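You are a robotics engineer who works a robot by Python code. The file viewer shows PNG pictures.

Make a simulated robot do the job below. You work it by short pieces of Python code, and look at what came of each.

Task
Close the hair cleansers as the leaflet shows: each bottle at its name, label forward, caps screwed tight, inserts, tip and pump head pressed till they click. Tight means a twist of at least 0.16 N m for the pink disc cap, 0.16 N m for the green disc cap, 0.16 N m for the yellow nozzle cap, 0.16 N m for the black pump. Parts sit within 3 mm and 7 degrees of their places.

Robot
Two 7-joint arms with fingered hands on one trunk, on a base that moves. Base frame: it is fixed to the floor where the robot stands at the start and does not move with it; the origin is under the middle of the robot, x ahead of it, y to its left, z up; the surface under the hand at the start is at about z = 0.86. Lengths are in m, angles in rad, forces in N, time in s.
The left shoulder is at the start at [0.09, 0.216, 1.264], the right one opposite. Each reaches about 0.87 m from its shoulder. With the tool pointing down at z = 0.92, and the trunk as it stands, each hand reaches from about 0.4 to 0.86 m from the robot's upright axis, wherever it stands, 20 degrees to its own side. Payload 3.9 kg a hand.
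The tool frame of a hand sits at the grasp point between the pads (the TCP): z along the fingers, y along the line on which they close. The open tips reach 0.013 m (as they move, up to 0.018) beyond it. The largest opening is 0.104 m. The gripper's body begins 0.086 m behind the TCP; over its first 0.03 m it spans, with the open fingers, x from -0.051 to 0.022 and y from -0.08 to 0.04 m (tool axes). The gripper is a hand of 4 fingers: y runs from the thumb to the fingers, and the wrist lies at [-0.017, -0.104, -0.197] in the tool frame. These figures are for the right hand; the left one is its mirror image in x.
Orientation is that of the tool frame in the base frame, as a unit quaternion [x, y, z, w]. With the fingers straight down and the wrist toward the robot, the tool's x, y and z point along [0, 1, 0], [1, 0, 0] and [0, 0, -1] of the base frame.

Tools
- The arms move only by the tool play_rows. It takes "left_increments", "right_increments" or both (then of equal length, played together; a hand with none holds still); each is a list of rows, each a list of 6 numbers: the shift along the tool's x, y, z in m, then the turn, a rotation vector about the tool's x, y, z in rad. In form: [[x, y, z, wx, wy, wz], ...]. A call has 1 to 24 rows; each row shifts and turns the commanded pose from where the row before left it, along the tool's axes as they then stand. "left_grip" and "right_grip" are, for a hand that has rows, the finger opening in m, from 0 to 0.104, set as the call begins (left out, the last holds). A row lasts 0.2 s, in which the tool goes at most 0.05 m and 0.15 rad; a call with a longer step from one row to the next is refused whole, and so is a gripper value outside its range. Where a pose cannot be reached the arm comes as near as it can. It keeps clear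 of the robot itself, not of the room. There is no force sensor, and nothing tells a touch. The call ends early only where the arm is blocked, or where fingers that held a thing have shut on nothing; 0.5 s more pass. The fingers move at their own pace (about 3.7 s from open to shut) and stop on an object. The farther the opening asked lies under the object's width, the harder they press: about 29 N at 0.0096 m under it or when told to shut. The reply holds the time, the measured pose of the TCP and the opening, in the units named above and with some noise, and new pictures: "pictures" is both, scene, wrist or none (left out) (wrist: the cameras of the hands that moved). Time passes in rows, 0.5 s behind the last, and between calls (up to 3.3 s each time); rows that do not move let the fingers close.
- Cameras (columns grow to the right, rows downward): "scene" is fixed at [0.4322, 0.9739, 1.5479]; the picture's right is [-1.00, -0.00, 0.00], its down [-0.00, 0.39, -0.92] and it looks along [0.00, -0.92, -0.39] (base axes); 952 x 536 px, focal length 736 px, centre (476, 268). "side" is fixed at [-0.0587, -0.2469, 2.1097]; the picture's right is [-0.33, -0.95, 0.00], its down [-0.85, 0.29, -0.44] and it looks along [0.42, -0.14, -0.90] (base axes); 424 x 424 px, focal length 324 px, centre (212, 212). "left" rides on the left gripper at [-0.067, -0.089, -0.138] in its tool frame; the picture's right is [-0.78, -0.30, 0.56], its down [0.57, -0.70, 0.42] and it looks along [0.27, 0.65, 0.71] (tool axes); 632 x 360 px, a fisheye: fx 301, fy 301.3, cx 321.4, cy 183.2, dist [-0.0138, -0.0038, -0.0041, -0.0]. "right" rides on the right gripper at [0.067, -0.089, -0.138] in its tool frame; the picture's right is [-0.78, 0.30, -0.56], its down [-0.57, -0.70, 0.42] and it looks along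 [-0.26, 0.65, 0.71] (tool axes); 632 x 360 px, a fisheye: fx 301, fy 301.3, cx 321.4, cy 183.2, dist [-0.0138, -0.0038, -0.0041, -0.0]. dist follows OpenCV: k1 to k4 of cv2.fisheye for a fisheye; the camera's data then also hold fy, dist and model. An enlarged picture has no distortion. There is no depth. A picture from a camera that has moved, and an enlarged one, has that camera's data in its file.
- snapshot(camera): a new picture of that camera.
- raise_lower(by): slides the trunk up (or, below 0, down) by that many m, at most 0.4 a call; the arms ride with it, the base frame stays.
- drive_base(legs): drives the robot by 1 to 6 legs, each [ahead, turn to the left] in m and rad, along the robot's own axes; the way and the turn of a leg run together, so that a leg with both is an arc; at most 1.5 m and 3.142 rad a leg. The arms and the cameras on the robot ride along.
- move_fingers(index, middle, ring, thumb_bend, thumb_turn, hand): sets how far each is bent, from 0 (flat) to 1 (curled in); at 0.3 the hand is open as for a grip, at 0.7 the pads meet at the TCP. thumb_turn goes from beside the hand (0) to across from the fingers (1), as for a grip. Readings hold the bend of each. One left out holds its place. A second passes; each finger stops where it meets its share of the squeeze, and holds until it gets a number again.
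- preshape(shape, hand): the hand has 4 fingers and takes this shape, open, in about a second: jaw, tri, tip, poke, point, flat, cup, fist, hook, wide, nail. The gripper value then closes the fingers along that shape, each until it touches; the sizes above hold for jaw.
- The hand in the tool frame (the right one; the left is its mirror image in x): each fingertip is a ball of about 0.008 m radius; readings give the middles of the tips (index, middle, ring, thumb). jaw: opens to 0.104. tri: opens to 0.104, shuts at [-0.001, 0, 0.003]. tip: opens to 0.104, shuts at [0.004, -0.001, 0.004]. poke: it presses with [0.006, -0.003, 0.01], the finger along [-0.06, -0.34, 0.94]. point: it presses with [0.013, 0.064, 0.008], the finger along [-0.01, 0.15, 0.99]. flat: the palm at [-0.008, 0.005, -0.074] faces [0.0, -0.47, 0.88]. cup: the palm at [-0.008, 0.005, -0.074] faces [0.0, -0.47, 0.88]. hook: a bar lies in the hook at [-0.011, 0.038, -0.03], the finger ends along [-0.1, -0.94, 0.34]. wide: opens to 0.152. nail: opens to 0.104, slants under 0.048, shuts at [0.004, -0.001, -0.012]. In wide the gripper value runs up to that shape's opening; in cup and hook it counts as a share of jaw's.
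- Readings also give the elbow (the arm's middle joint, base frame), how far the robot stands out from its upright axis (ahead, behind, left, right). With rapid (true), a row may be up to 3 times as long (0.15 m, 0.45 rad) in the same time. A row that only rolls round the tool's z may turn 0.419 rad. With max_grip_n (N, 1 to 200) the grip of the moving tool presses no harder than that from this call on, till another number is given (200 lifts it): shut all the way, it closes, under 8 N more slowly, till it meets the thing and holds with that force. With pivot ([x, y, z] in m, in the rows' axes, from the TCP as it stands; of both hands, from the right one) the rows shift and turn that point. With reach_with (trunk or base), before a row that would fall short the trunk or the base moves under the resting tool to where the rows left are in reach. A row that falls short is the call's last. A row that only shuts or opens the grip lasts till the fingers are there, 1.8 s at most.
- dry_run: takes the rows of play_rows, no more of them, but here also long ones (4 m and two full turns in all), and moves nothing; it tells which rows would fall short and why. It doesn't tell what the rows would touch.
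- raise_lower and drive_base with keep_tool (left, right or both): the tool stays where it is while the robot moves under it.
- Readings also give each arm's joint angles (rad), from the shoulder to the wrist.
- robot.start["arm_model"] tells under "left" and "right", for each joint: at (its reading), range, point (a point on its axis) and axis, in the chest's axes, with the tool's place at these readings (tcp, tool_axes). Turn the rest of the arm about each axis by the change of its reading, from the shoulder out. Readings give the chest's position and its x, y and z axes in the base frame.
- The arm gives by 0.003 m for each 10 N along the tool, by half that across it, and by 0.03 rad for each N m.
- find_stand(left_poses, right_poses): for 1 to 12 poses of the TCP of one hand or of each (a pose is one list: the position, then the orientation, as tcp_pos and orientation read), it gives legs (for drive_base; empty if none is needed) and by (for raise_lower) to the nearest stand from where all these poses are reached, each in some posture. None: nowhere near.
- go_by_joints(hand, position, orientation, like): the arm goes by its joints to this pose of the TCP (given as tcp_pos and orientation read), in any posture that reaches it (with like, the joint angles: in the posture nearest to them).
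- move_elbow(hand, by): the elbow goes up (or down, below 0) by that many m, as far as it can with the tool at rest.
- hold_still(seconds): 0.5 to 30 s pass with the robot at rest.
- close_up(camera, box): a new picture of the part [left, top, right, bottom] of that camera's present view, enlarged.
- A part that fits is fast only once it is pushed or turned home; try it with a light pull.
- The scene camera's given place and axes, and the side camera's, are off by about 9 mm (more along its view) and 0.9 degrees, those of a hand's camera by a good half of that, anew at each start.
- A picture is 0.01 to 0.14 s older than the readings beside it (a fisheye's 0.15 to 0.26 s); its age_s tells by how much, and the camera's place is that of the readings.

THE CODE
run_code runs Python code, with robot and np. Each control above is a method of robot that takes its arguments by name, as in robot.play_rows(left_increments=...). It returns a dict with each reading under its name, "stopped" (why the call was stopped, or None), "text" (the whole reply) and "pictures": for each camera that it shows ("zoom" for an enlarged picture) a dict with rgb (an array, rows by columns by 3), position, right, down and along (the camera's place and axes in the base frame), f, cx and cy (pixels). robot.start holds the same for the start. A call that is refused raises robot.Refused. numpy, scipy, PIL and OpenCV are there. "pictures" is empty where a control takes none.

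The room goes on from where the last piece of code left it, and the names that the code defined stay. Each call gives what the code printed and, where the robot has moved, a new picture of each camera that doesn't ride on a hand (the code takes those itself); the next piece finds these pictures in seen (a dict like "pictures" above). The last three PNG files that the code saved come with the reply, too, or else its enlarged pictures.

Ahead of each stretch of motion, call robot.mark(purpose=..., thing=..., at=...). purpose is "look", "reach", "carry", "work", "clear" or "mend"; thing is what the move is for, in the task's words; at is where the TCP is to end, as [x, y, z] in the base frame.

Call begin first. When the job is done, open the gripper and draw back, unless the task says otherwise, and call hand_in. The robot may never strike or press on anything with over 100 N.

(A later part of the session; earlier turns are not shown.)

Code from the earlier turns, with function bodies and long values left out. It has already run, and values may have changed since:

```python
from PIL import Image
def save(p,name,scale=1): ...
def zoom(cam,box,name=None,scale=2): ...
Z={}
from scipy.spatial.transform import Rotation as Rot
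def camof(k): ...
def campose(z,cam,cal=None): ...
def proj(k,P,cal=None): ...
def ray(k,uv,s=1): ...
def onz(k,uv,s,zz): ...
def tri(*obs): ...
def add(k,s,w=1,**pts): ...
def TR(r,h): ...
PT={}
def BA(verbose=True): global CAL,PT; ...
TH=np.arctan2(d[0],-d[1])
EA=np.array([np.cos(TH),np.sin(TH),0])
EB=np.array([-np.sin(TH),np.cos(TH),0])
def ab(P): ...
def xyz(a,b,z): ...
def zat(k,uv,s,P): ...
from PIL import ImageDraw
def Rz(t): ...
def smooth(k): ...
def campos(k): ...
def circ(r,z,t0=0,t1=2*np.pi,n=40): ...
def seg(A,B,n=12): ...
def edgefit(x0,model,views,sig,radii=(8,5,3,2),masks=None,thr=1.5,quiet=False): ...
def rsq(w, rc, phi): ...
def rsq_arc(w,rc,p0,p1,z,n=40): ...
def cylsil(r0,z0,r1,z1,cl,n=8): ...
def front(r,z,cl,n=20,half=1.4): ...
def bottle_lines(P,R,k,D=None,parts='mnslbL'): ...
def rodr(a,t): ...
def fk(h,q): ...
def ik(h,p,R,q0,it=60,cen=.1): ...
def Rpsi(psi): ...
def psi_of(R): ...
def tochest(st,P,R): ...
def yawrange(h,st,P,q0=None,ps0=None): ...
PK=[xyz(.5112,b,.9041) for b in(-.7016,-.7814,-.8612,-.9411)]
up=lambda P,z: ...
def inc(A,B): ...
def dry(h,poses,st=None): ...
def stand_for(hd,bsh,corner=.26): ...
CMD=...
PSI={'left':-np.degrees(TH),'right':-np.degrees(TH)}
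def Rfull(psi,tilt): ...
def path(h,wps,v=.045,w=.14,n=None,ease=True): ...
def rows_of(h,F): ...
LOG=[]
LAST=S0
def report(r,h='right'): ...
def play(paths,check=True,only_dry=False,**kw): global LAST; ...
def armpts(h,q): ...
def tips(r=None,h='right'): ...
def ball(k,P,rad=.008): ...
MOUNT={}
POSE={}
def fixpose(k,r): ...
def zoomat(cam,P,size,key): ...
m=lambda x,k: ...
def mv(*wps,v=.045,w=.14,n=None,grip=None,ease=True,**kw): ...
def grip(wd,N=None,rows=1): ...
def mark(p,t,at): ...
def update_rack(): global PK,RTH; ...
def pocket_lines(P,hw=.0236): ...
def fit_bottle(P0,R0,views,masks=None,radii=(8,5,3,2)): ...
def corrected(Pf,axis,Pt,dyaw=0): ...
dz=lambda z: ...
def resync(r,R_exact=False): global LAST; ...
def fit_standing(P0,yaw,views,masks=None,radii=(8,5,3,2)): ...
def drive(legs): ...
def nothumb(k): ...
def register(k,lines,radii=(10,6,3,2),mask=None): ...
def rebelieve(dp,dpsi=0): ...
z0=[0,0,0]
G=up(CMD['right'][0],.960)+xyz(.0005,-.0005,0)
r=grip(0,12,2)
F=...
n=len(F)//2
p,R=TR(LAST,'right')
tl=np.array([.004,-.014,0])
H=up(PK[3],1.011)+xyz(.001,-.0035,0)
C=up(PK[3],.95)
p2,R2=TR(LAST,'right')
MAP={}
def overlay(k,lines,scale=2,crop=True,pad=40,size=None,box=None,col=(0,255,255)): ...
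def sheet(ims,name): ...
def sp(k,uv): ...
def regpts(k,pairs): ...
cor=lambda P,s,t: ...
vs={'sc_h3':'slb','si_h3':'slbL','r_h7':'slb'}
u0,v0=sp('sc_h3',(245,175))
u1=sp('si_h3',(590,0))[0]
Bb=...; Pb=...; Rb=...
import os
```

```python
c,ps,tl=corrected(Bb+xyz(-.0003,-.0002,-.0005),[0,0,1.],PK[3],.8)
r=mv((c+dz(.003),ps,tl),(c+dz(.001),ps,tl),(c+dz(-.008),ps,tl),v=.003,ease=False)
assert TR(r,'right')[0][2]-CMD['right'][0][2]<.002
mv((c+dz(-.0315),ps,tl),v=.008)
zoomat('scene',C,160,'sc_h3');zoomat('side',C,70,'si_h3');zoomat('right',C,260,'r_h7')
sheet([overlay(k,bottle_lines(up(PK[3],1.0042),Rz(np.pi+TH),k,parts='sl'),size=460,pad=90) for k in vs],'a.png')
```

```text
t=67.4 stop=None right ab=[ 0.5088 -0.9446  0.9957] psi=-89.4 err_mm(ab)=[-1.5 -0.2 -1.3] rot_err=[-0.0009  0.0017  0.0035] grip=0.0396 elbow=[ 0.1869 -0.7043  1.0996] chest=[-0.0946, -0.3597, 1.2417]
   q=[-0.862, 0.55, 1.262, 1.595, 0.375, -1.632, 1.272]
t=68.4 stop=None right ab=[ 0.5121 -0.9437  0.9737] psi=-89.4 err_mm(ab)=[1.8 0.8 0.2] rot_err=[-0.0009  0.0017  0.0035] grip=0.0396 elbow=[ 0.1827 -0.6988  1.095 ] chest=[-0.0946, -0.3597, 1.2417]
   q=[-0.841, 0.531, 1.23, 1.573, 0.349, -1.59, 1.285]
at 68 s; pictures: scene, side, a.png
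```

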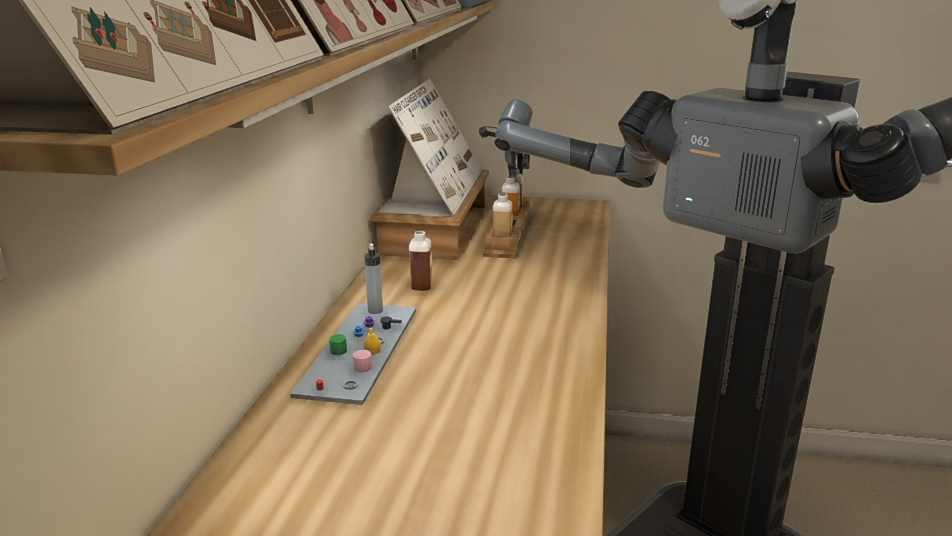

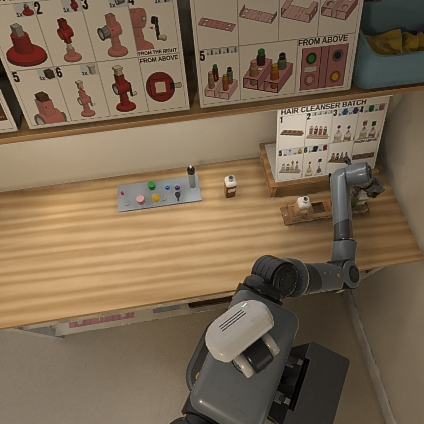

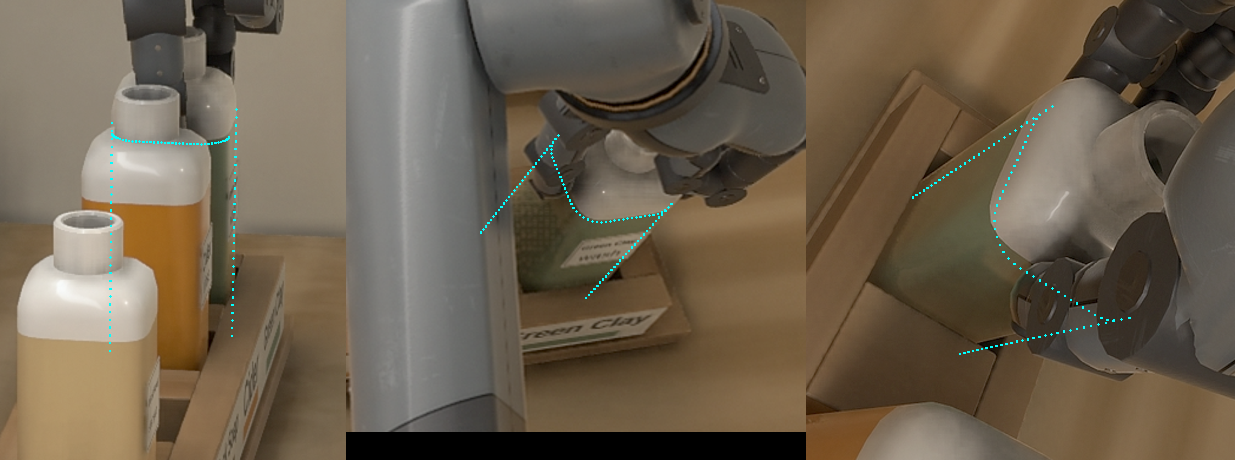

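```python
BR,ybr=fit_standing(PT['mBr'],186,{'sc_pump':'nslb','r_br':'nslbL'})
p=CMD['right'][0];mark('clear','Green Clay bottle',up(p,1.05))
grip(.056)
mv((up(p,1.035),-90,z0),v=.03)
mark('reach','Black Soap bottle',up(BR,.96))
mv((xyz(.52,-.87,1.075),-76,z0),(xyz(.575,-.65,1.085),-36),(xyz(.64,-.48,1.06),-3),(up(BR,1.03)+Rpsi(ybr-180)@[.0003,.001,0],ybr-180),v=.048,w=.148,grip=.07)
zoomat('right',BR-dz(.03),170,'r_h9');zoomat('right',PT['purple'],160,'r_h9b')
O2,y2=fit_standing(BR,ybr,{'r_h9':'mnslbL'},radii=(16,10,6,3,2))
print(ab(O2-TR(LAST,'right')[0])*1000)
sheet([overlay('r_h9',bottle_lines(O2,Rz(np.radians(y2)+TH),'r_h9',parts='mnslb'),size=450)],'a.png')
```

```text
fit n 306 med px 0.28
[ 0.6576 -0.4366  0.9921] 185.6987255142119
t=69.9 stop=None right ab=[ 0.5095 -0.9445  0.9727] psi=-89.4 err_mm(ab)=[-0.8 -0.  -0.8] rot_err=[-0.0009  0.0017  0.0035] grip=0.0565 elbow=[ 0.1827 -0.6988  1.095 ] chest=[-0.0948, -0.3593, 1.2417]
   q=[-0.841, 0.529, 1.23, 1.574, 0.349, -1.588, 1.285]
   tips [[0.0099, 0.036, 0.0044], [-0.0105, 0.036, 0.0042], [-0.0305, -0.0071, -0.0545], [0.0006, -0.0368, 0.0031]]
t=71.2 stop=None right ab=[ 0.5103 -0.9445  1.0357] psi=-90.0 err_mm(ab)=[-0.  -0.   0.7] rot_err=[ 0.0036 -0.0043 -0.0004] grip=0.0565 elbow=[ 0.1904 -0.7102  1.1168] chest=[-0.0949, -0.3593, 1.242]
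   q=[-0.89, 0.59, 1.323, 1.618, 0.412, -1.702, 1.258]
t=74.3 stop=None right ab=[ 0.6575 -0.4351  1.0317] psi=5.6 err_mm(ab)=[-1.1  1.2  1.7] rot_err=[-0.0016 -0.0042  0.001 ] grip=0.0702 elbow=[ 0.3023 -0.6742  1.1044] chest=[-0.0953, -0.3595, 1.2423]
   q=[-0.613, 0.88, 0.705, 2.22, 0.682, -1.447, 0.803]
  fit n 190 med px 0.38
[ 0.6598 -0.4337  0.9921] 186.02654319422768
[  2.2499   1.4171 -39.6205]
at 74 s; pictures: scene, side, a.png
```

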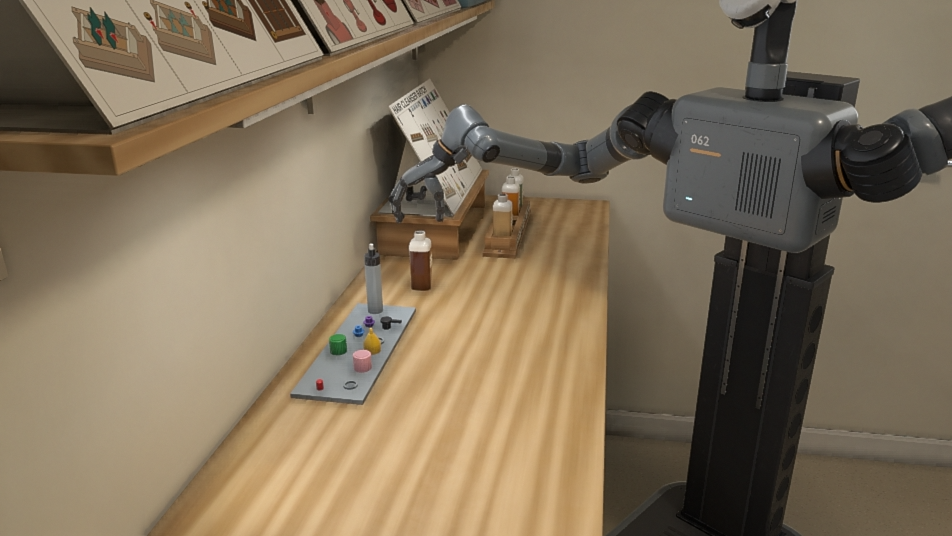

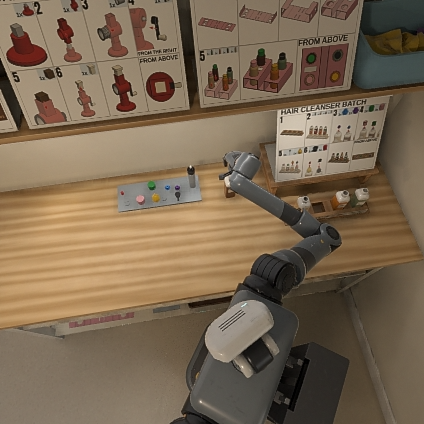

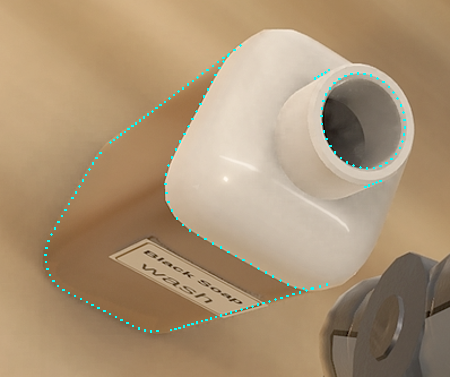

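```python
G=up(CMD['right'][0],.9595)+xyz(.0012,.0008,0)
mv((G,6.0),v=.025)
r=grip(0,12,2);assert .036<r['right_grip_width']<.045
tl=np.array([.003,-.009,0]);H=up(PK[1],1.012)+xyz(.0025,.0005,0);mark('carry','Black Soap bottle',up(H,.973))
mv((up(G,1.04)+xyz(-.005,-.005,0),6),(xyz(.615,-.53,1.125),4),(xyz(.555,-.67,1.138),2,tl*.5),(up(H,1.125)+xyz(.004,.006,0),0,tl),(up(H,1.09),0,tl),(H,0,tl),v=.04)
C=up(PK[1],.95)
zoomat('scene',C,160,'sc_h3');zoomat('side',C,70,'si_h3');zoomat('right',C,220,'r_h10')
p,R=TR(LAST,'right');Pb=p+R@[-.0005,-.0025,-.031];Rb=Rz(np.pi+TH)
sheet([overlay(k,bottle_lines(Pb,Rb,k,parts='slb')+pocket_lines(PK[1]),size=600,pad=40) for k in('sc_h3','si_h3','r_h10')],'a.png')
```

```text
t=75.6 stop=None right ab=[ 0.6594 -0.4348  0.96  ] psi=6.0 err_mm(ab)=[-0.4  0.6  0.5] rot_err=[-0.0029 -0.0027 -0.0009] grip=0.0702 elbow=[ 0.2851 -0.6699  1.0873] chest=[-0.0951, -0.3595, 1.2423]
   q=[-0.62, 0.798, 0.548, 2.15, 0.539, -1.285, 0.805]
t=77.7 stop=None right ab=[ 0.6597 -0.4348  0.9598] psi=6.0 err_mm(ab)=[-0.1  0.7  0.3] rot_err=[-0.0028  0.0001 -0.0009] grip=0.0391 elbow=[ 0.2851 -0.6699  1.0873] chest=[-0.095, -0.3594, 1.2423]
   q=[-0.62, 0.796, 0.548, 2.15, 0.538, -1.285, 0.806]
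   tips [[0.0095, 0.0271, 0.0041], [-0.0107, 0.0264, 0.0036], [-0.0296, -0.007, -0.0604], [-0.0001, -0.0307, 0.003]]
t=81.3 stop=None right ab=[ 0.51   -0.7807  1.0117] psi=-0.0 err_mm(ab)=[-1.1 -0.7 -0.3] rot_err=[-0.0019  0.0047  0.0007] grip=0.0383 elbow=[ 0.1273 -0.6554  1.0478] chest=[-0.0951, -0.3598, 1.2422]
   q=[-0.757, 0.23, 1.506, 2.098, 1.026, -1.497, -0.164]
at 81 s; pictures: scene, side, a.png
```

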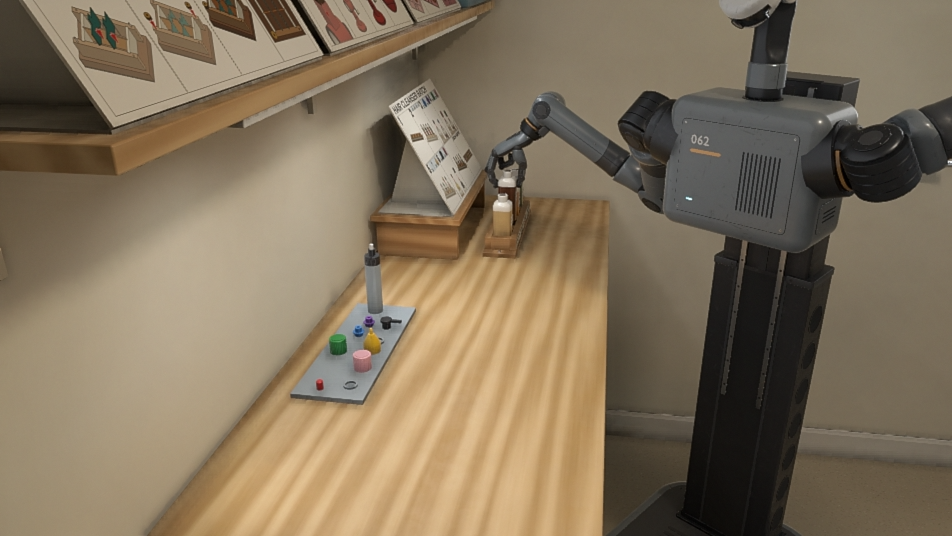

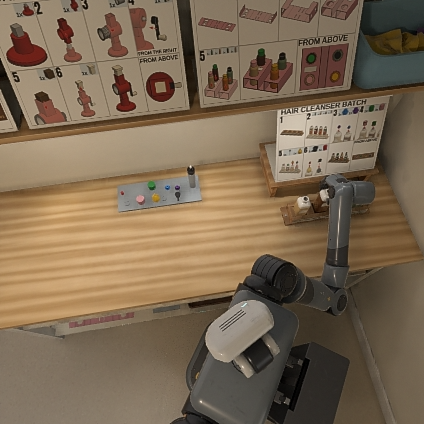

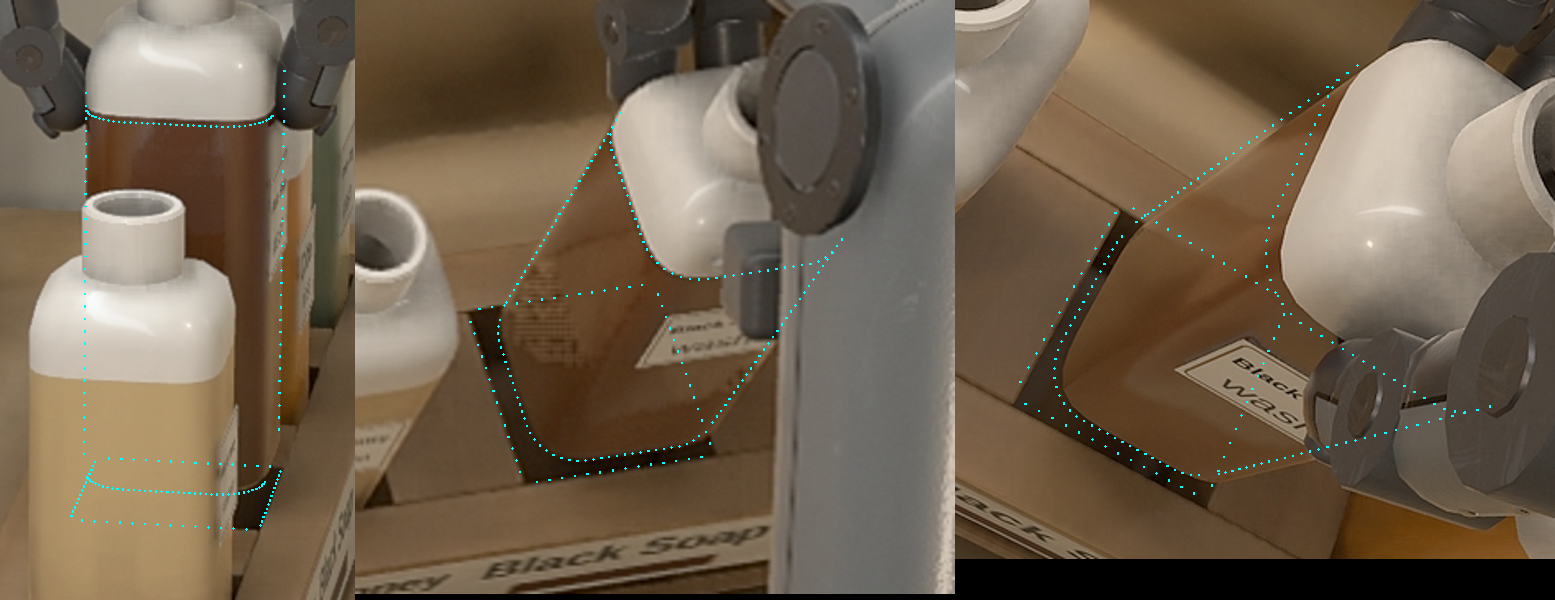

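```python
regpts('r_h10',[((1014,405),cor(PK[1],-1,1)),((1209,507),cor(PK[1],-1,-1)),((1122,206),cor(PK[1],1,1))])
vs={'sc_h3':'slb','si_h3':'slbL','r_h10':'slbL'};u0,v0=sp('sc_h3',(240,185));u1=sp('si_h3',(720,0))[0]
Pb,Rb,Bb=fit_bottle(Pb+xyz(0,-.001,.0005),Rb,vs,{'r_h10':nothumb('r_h10'),'sc_h3':lambda uv:(uv[:,0]>u0)|(uv[:,1]<v0),'si_h3':lambda uv:uv[:,0]<u1})
print('off',ab(Bb-PK[1])*1000)
sheet([overlay(k,bottle_lines(Pb,Rb,k,parts=vs[k])+pocket_lines(PK[1]),size=520,pad=20) for k in vs],'a.png')
```

```text
reg r_h10 [[1.3946 1.1027 0.    ]
 [1.0722 1.1325 0.    ]
 [0.7273 0.4643 0.    ]]
  fit n 267 med px 0.38
mouth [ 0.5075 -0.7804  1.0444] bottom [ 0.5072 -0.7817  0.9132] tilt(ab) deg [0.1304 0.5647] yaw 179.6018965018493
off [-1.3477 -1.1508  9.2356]
at 81 s; pictures: a.png
```

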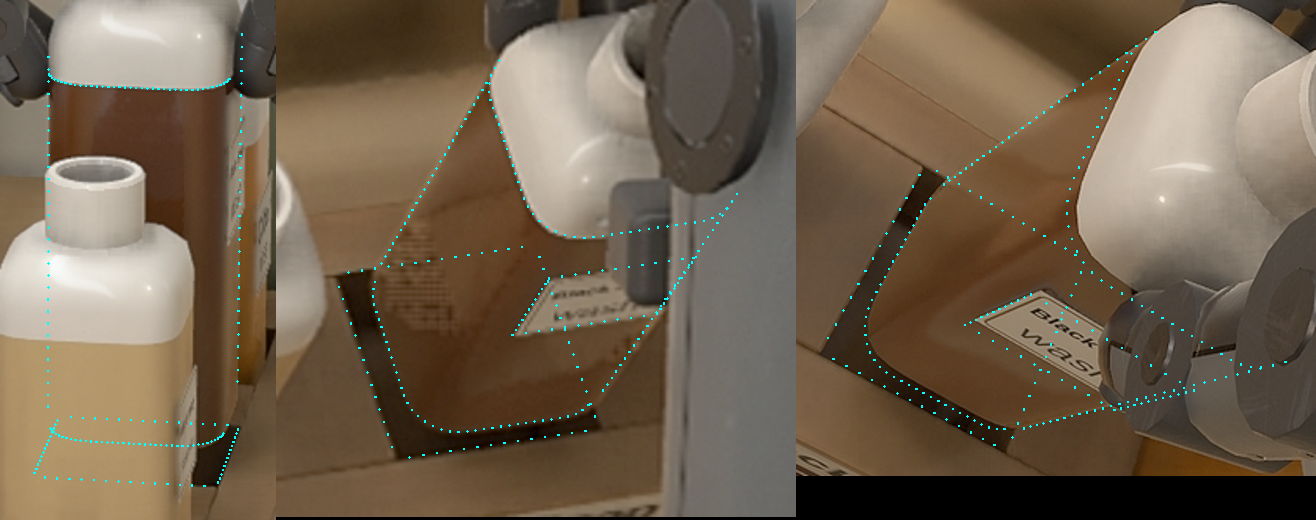

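```python
c,ps,tl=corrected(Bb+xyz(.0008,0,0),[0,0,1.],PK[1],.2)
r=mv((c+dz(.004),ps,tl),(c+dz(.001),ps,tl),(c+dz(-.008),ps,tl),v=.0035,ease=False)
assert TR(r,'right')[0][2]-CMD['right'][0][2]<.002
mv((c+dz(-.0315),ps,tl),v=.008)
zoomat('scene',C,160,'sc_h3');zoomat('side',C,70,'si_h3');zoomat('right',C,260,'r_h7')
sheet([overlay(k,bottle_lines(up(PK[1],1.0042),Rz(np.pi+TH),k,parts='sl'),size=400,pad=70) for k in('sc_h3','si_h3','r_h7')],'a.png')
zoomat('scene',(PT['purple']+PT['ytip'])/2,100,'sc_t1');save(Z['sc_t1'],'b.png',1.6)
zoomat('side',PT['purple'],60,'si_t1');zoomat('side',PT['pink'],60,'si_t2');zoomat('scene',PT['pink'],140,'sc_t2');zoomat('scene',PT['stem']-dz(.06),160,'sc_t3')
print(Z['sc_t1']['f'])
```

```text
t=82.7 stop=None right ab=[ 0.5123 -0.7792  0.9938] psi=-0.2 err_mm(ab)=[ 0.6 -0.3 -1. ] rot_err=[-0.0019  0.0047  0.007 ] grip=0.0383 elbow=[ 0.1253 -0.6536  1.0427] chest=[-0.095, -0.3598, 1.2422]
   q=[-0.744, 0.208, 1.477, 2.087, 0.998, -1.466, -0.182]
t=83.8 stop=None right ab=[ 0.5115 -0.7785  0.9721] psi=-0.2 err_mm(ab)=[-0.1  0.3  0.8] rot_err=[-0.0019  0.0047  0.007 ] grip=0.0384 elbow=[ 0.1206 -0.643   1.0333] chest=[-0.0951, -0.3597, 1.2422]
   q=[-0.726, 0.173, 1.445, 2.073, 0.969, -1.424, -0.209]
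7009.8
at 84 s; pictures: scene, side, a.png, b.png
```

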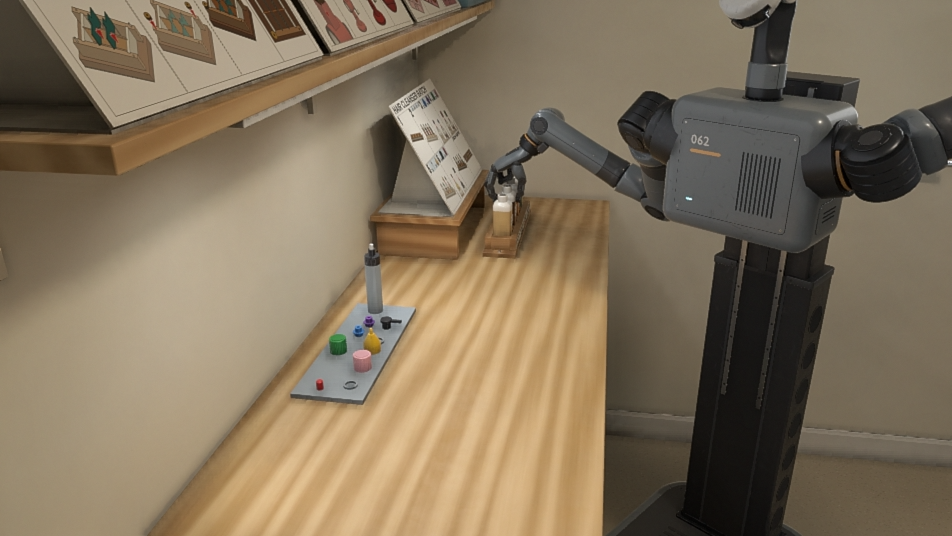

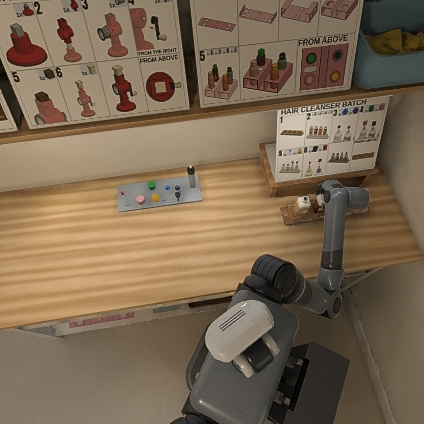

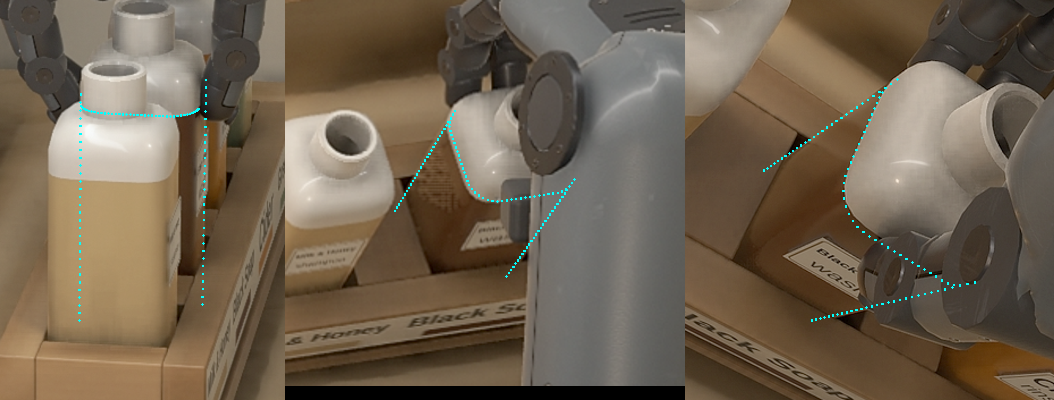

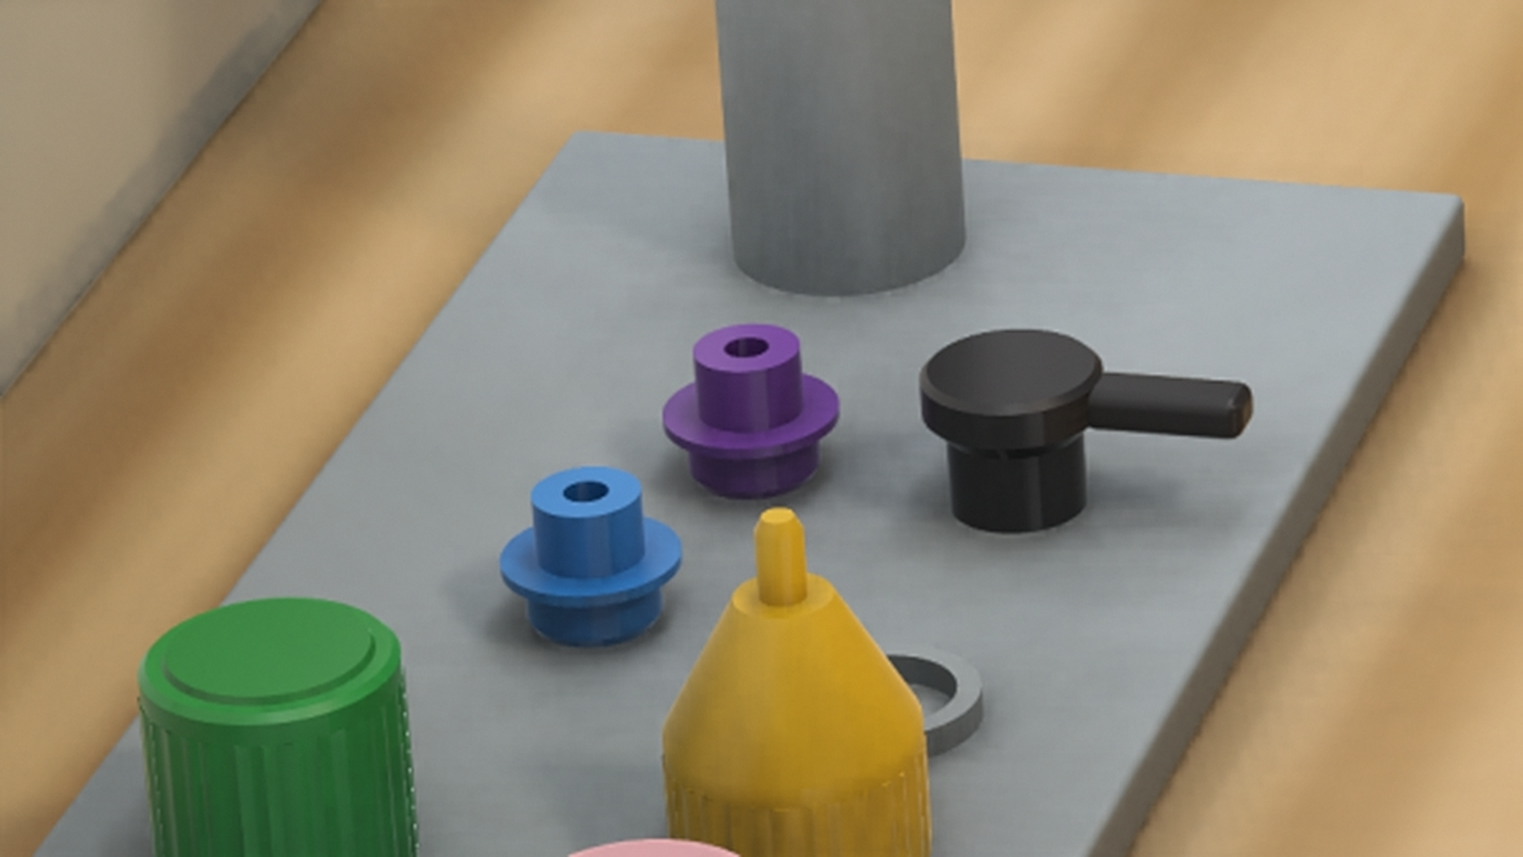

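```python
mm=lambda *a:np.array(a,float)/1000
PROF={'ins':mm((7.6,0),(8.6,1.2),(8.6,8),(11.6,8),(11.6,9.5),(7,9.5),(7,18.5),(3,18.5)),
'cap':mm((16.5,0),(16.5,27.6),(15.3,29),(13,29),(13,30.2)),
'yel':mm((16.5,0),(16.5,17.5),(6,37),(3,37),(3,45.5),(2,47)),
'pump':mm((16.5,0),(16.5,16.8),(15.5,18),(7.5,18),(7.5,32),(4,32),(4,41),(3.2,42)),
'red':mm((5.8,0),(5.8,15),(3.6,17)),
'head':mm((9,0),(9,13.5),(12,13.5),(12,18.8),(11,20)),
'neck':mm((12,-15),(12,-.8),(11.2,0),(9.2,0)),
'ring':mm((12,0),(12,4.3),(9,4.3))}
def rmax(pr,z):
    o=np.full(np.shape(z),-1.)
    for (r0,z0),(r1,z1) in zip(pr[:-1],pr[1:]):
        if z1>z0: o=np.where((z>=z0)&(z<=z1),np.maximum(o,r0+(r1-r0)*(z-z0)/(z1-z0)),o)
    return o
def rev_local(pr,cl):
    L=[]
    for i,(r_,z_) in enumerate(pr): L.append(circ(r_,z_,n=int(12+r_*2400)))
    for (r0,z0),(r1,z1) in zip(pr[:-1],pr[1:]):
        if z1-z0>.004:
            s=(r1-r0)/(z1-z0);ph=np.arctan2(cl[1],cl[0]);D=np.hypot(cl[0],cl[1]);da=np.arccos(np.clip((r0+s*(cl[2]-z0))/D,-1,1))
            L+=[seg([r0*np.cos(p),r0*np.sin(p),z0],[r1*np.cos(p),r1*np.sin(p),z1],12)[1:-1] for p in(ph-da,ph+da)]
    return L
def rev(pr,P,R,k): return [l@R.T+P for l in rev_local(pr,R.T@(campos(k)-P))]
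def hidden(X,pr,P,R,k,eps=.00015):
    cl=R.T@(campos(k)-P);X=(X-P)@R;d=cl-X;d/=np.linalg.norm(d,axis=1)[:,None]
    Q=X[:,None]+d[:,None]*np.arange(.0005,.12,.0005)[None,:,None]
    return (np.hypot(Q[...,0],Q[...,1])<np.minimum(rmax(pr,Q[...,2]+eps),rmax(pr,Q[...,2]-eps))-eps).any(1)
def finger_caps(r=None):
    r=r or LAST;p,R=TR(r,'right');T=np.array(r['right_fingertips']);C=[]
    for i in(0,1):
        t=T[i];C+=[(t,t+[0,.012,-.010],.009),(t+[0,.012,-.010],np.array([t[0]*1.3,.045,-.03]),.0105)]
    t=T[3];C+=[(t,t+[0,-.010,-.012],.0095),(t+[0,-.010,-.014],np.array([.002,-.04,-.04]),.013),(np.array([.002,-.04,-.04]),np.array([.008,-.03,-.08]),.017)]
    return [(R@a+p,R@b+p,r_) for a,b,r_ in C]
def hid_caps(X,k,caps):
    c=campos(k);d=X-c;D=np.linalg.norm(d,axis=1);d/=D[:,None];h=np.zeros(len(X),bool)
    for a,b,r_ in caps:
        for q in seg(a,b,8):
            t=np.clip(d@(q-c),0,D);h|=np.linalg.norm(c+d*t[:,None]-q,axis=1)<r_
    return h
def vis(pr,P,R,k,caps=(),others=()):
    X=np.concatenate(rev(pr,P,R,k));v=~hidden(X,pr,P,R,k)
    for o in others: v&=~hidden(X,*o,k,eps=-.0005)
    return v&~hid_caps(X,k,caps)
def vlines(pr,P,R,k,caps=(),others=()): return [np.concatenate(rev(pr,P,R,k))[vis(pr,P,R,k,caps,others)]]
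I3=np.eye(3)
def fit_rev(pr,P0,views,R0=I3,tilt=False,fixz=False,caps=(),others=(),radii=(5,3,2),masks={},quiet=False):
    def pose(x): return (up(x,P0[2]) if fixz else x[:3]),(Rot.from_rotvec([x[3],x[4],0]).as_matrix()@R0 if tilt else R0)
    M={k:(lambda uv,v=vis(pr,P0,R0,k,caps,others),k=k:v&(masks[k](uv) if k in masks else True)) for k in views}
    x=edgefit([*P0,0,0],lambda x,k:rev(pr,*pose(x),k),views,[.004]*3+[.15]*2,radii=radii,masks=M,quiet=quiet)
    return pose(x)
PART={'purple':'ins','blue':'ins','pink':'cap','green':'cap','ytip':'yel','stem':'pump','red':'red','head':'head','ring1':'ring','ring2':'ring'}
POS={};ims=[]
for n,t in PART.items():
    pr=PROF[t];vs=[{'stem':'sc_t3','pink':'sc_t2','red':'sc_t2','ring1':'sc_t2','green':'sc_t2','ytip':'sc_t2'}.get(n,'sc_t1'),'si_t1' if n in('purple','blue','head','stem','ring2') else 'si_t2']
    P,_=fit_rev(pr,PT[n]-dz(pr[-1,1]),vs,radii=(3,2),quiet=True);POS[n]=P;print(n,ab(P))
    if n not in('blue','pink','ring2','ring1'): ims.append(overlay(vs[0],vlines(pr,P,I3,vs[0]),size=400,pad=12))
sheet(ims[:3],'a.png');sheet(ims[3:],'b.png')
```

```text
purple [ 0.7114 -0.2138  0.8701]
blue [ 0.7193 -0.1711  0.8702]
pink [ 0.6728 -0.0531  0.8703]
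green [ 0.7366 -0.1041  0.8703]
ytip [ 0.6748 -0.117   0.8697]
stem [ 0.7191 -0.2815  0.9779]
red [0.7242 0.0257 0.87  ]
head [ 0.6744 -0.2112  0.8702]
ring1 [0.6749 0.0083 0.8699]
ring2 [ 0.6742 -0.1513  0.8701]
at 84 s; pictures: a.png, b.png
```

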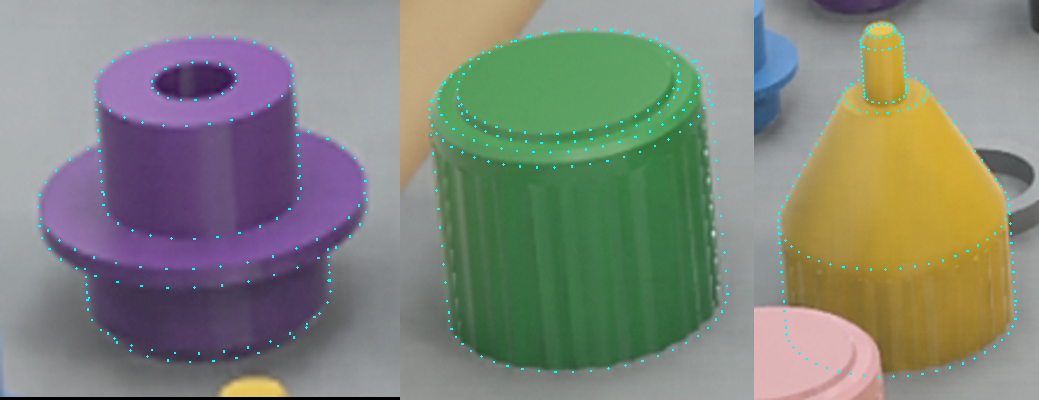

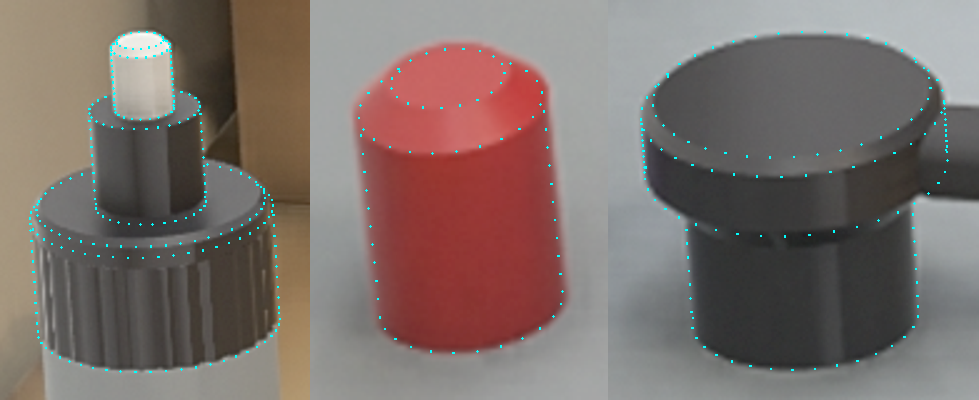

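```python
PROF['cap'][:2,0]=.0162;PROF['red'][:2,0]=.006;PROF['pump']=mm((16.2,0),(16.2,17.8),(15.3,19),(7.5,19),(7.5,32),(4,32),(4,41),(3.2,42));PROF['yel'][:2,0]=.0162
p=CMD['right'][0];mark('clear','Black Soap bottle',up(p,1.05))
grip(.058)
mv((up(p,1.035),0,z0),v=.03)
tI=np.array([-.05,-.13,0]);RI=Rfull(30,tI)
GI=POS['purple']+dz(.0180)-RI@[-.0012,.0005,.0034]
mark('reach','purple insert',GI)
mv((xyz(.54,-.70,1.07),0,z0),(xyz(.62,-.45,1.09),15),(xyz(.68,-.25,1.07),27,tI*.7),(GI+dz(.15)+xyz(-.005,.008,0),30,tI),v=.048,grip=.026)
zoomat('scene',PT['stem'],200,'sc_h3');zoomat('side',PT['stem'],80,'si_h3');zoomat('right',POS['purple'],130,'r_h11')
sheet([overlay(k,[ball(k,t) for t in tips()],size=s,crop=False) for k,s in(('sc_h3',900),('si_h3',500))]+[overlay('r_h11',sum([vlines(PROF[PART[n]],POS[n],I3,'r_h11') for n in POS],[]),size=500,crop=False)],'a.png')
```

```text
t=85.3 stop=None right ab=[ 0.5114 -0.7784  0.972 ] psi=-0.0 err_mm(ab)=[-0.2  0.5  0.7] rot_err=[-0.0019  0.0047  0.0042] grip=0.0592 elbow=[ 0.1206 -0.643   1.0333] chest=[-0.0952, -0.3595, 1.2422]
   q=[-0.726, 0.173, 1.445, 2.072, 0.969, -1.424, -0.209]
   tips [[0.0091, 0.037, 0.0041], [-0.011, 0.0365, 0.0031], [-0.0305, -0.0069, -0.0549], [-0.001, -0.0392, 0.0033]]
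t=86.6 stop=None right ab=[ 0.5108 -0.7787  1.0347] psi=-0.2 err_mm(ab)=[-0.8  0.2 -0.3] rot_err=[ 0.001  -0.0043  0.0035] grip=0.0585 elbow=[ 0.1285 -0.6634  1.0567] chest=[-0.0953, -0.3595, 1.2421]
   q=[-0.782, 0.267, 1.534, 2.112, 1.063, -1.534, -0.126]
t=90.0 stop=None right ab=[ 0.7054 -0.2056  1.0426] psi=30.1 err_mm(ab)=[ 0.4 -0.9  1.3] rot_err=[ 0.0045 -0.0018  0.0007] grip=0.0264 elbow=[ 0.4371 -0.5399  1.1249] chest=[-0.0951, -0.3594, 1.2422]
   q=[0.131, 1.134, 0.01, 1.892, 0.641, -1.396, 0.703]
at 90 s; pictures: scene, side, a.png
```

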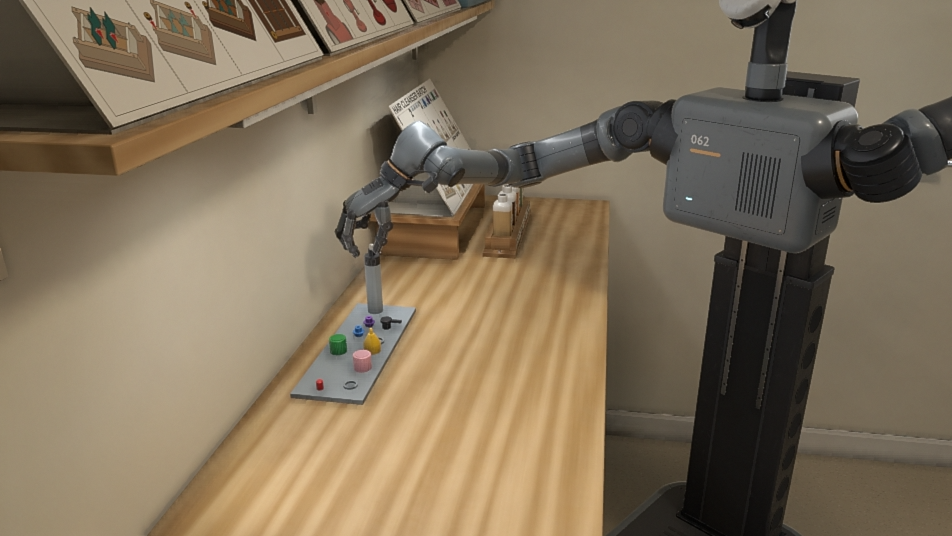

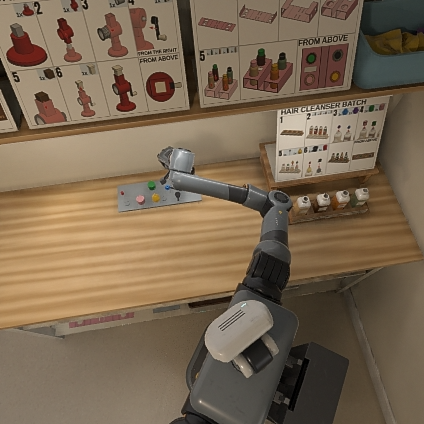

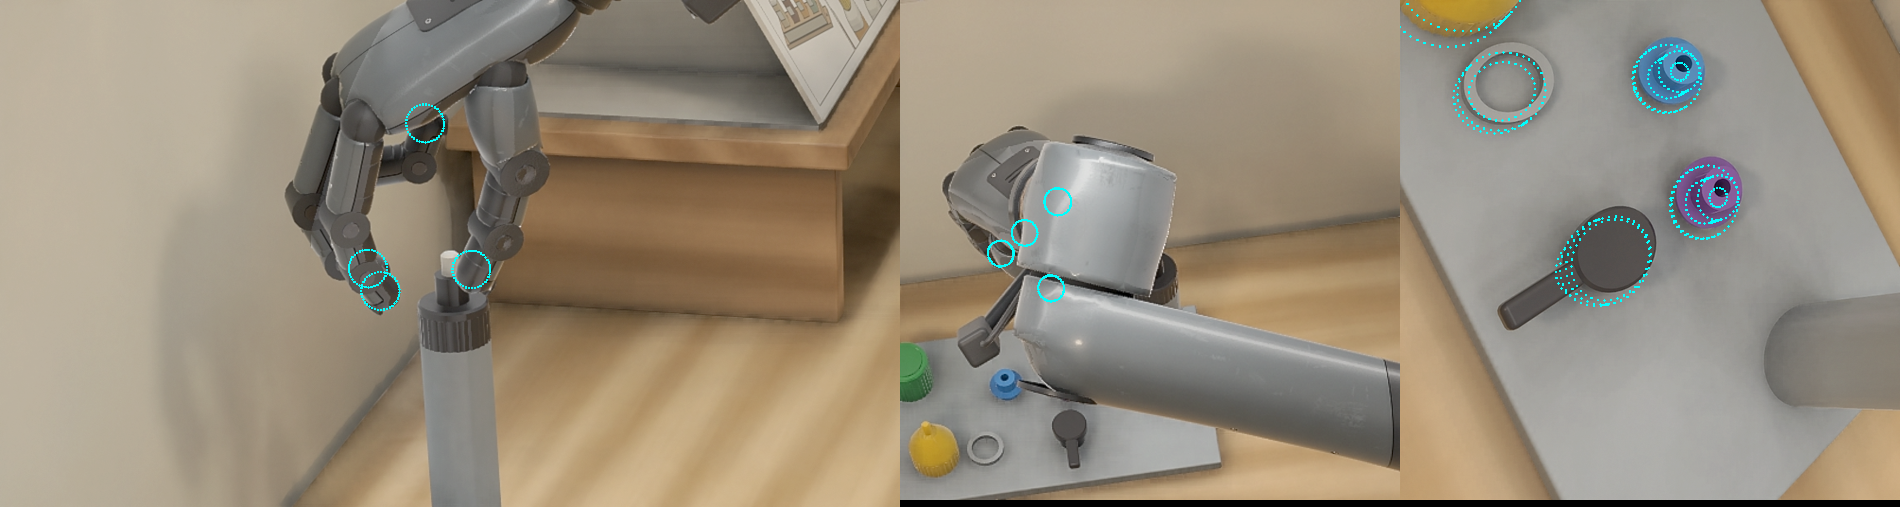

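```python
def fkpose(r):
    p,R,_,_=fk('right',np.array(r['right_joint angles']));u,_,vt=np.linalg.svd(np.array(r['chest axes']).T);Rc=u@vt;return np.array(r['chest position'])+Rc@p,Rc@R
for r_,C_ in LOG[-22::2]:
    pc,Rc=C_['right'];pf,Rf=fkpose(r_);pr_,Rr=TR(r_,'right')
    print(round(psi_of(Rc)),'read',np.round(ab(pr_-pc)*1000,1),np.round(Rot.from_matrix(Rc.T@Rr).as_rotvec()*1000,1),' fk',np.round(ab(pf-pc)*1000,1),np.round(Rot.from_matrix(Rc.T@Rf).as_rotvec()*1000,1))
def setpose(k,p,R):
    z=Z[k];M=R@MOUNT['right'][1];z['position']=p+R@MOUNT['right'][0];z['right'],z['down'],z['along']=M.T.copy();POSE[k]=(p,R)
def meas(k,pr,P,top=None,caps=(),radii=(12,8,4,2),others=()):
    "2D observation of a static part's top centre"
    Pn,_=fit_rev(pr,P,[k],fixz=True,radii=radii,quiet=True,caps=caps,others=others);return proj(k,Pn+dz(pr[-1,1])),Pn
zoomat('right',POS['pink'],130,'r_h11b');zoomat('right',CMD['right'][0],110,'r_h11c');zoomat('scene',CMD['right'][0],100,'sc_h11')
got={}
for k,ns in(('r_h11',['purple','blue','head','ring2']),('r_h11b',['pink','green','ytip','red','ring1'])):
    for n in ns: got[k,n]=meas(k,PROF[PART[n]],POS[n])
sheet([overlay(k,sum([vlines(PROF[PART[n]],g[1],I3,k) for (kk,n),g in got.items() if kk==k],[]),size=450) for k in('r_h11','r_h11b')],'a.png')
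sheet([overlay(k,[ball(k,t) for t in tips()[[0,1,3]]],size=700) for k in('r_h11c','sc_h11')],'b.png');print(LAST['right_fingertips'])
```

```text
-90 read [-0.1 -1.4  0.1] [ 2.9  4.6 -1. ]  fk [-0.3  0.7  0.5] [ 3.3  4.  -2.2]
-90 read [ 1.3 -0.3  0.4] [ 0.9  4.7 -1. ]  fk [0.6 0.7 1.2] [ 3.2  5.2 -2.4]
100 read [-1.1  1.4  0.2] [ 6.   2.  -0.5]  fk [-0.7 -0.3  0.7] [ 5.8  2.5 -2.3]
98 read [-0.1  0.4  0.5] [-0.1 -6.  -1.8]  fk [0.1 0.  1.4] [-0.6 -5.6 -1.7]
-90 read [ 0.3  0.3 -1.2] [ 0.8 -0.5 -0.4]  fk [0.1 1.8 0.2] [-1.1  0.7 -2.8]
-89 read [1.8 0.8 0.2] [-0.9  1.7  3.5]  fk [0.7 0.7 0.6] [0.2 1.1 3.2]
-90 read [-0.  -0.   0.7] [ 3.6 -4.3 -0.4]  fk [-0.9  1.  -0.2] [ 5.7 -5.2  0.5]
6 read [-0.4  0.6  0.5] [-2.9 -2.7 -0.9]  fk [-1.1  0.4  0. ] [-2.6 -2.5 -2.1]
0 read [-1.1 -0.7 -0.3] [-1.9  4.7  0.7]  fk [-0.9 -0.3 -0.1] [-3.3  3.1  1. ]
0 read [-0.1  0.3  0.8] [-1.9  4.7  7. ]  fk [-0.7  0.8  0.6] [-1.9  4.7  4.6]
0 read [-0.8  0.2 -0.3] [ 1.  -4.3  3.5]  fk [-1.2  0.8 -0.1] [ 1.3 -4.6  1. ]
[[0.0088, 0.0204, 0.0041], [-0.0112, 0.0216, 0.0037], [-0.0296, -0.0067, -0.0537], [-0.0004, -0.0208, 0.0028]]
at 90 s; pictures: a.png, b.png
```

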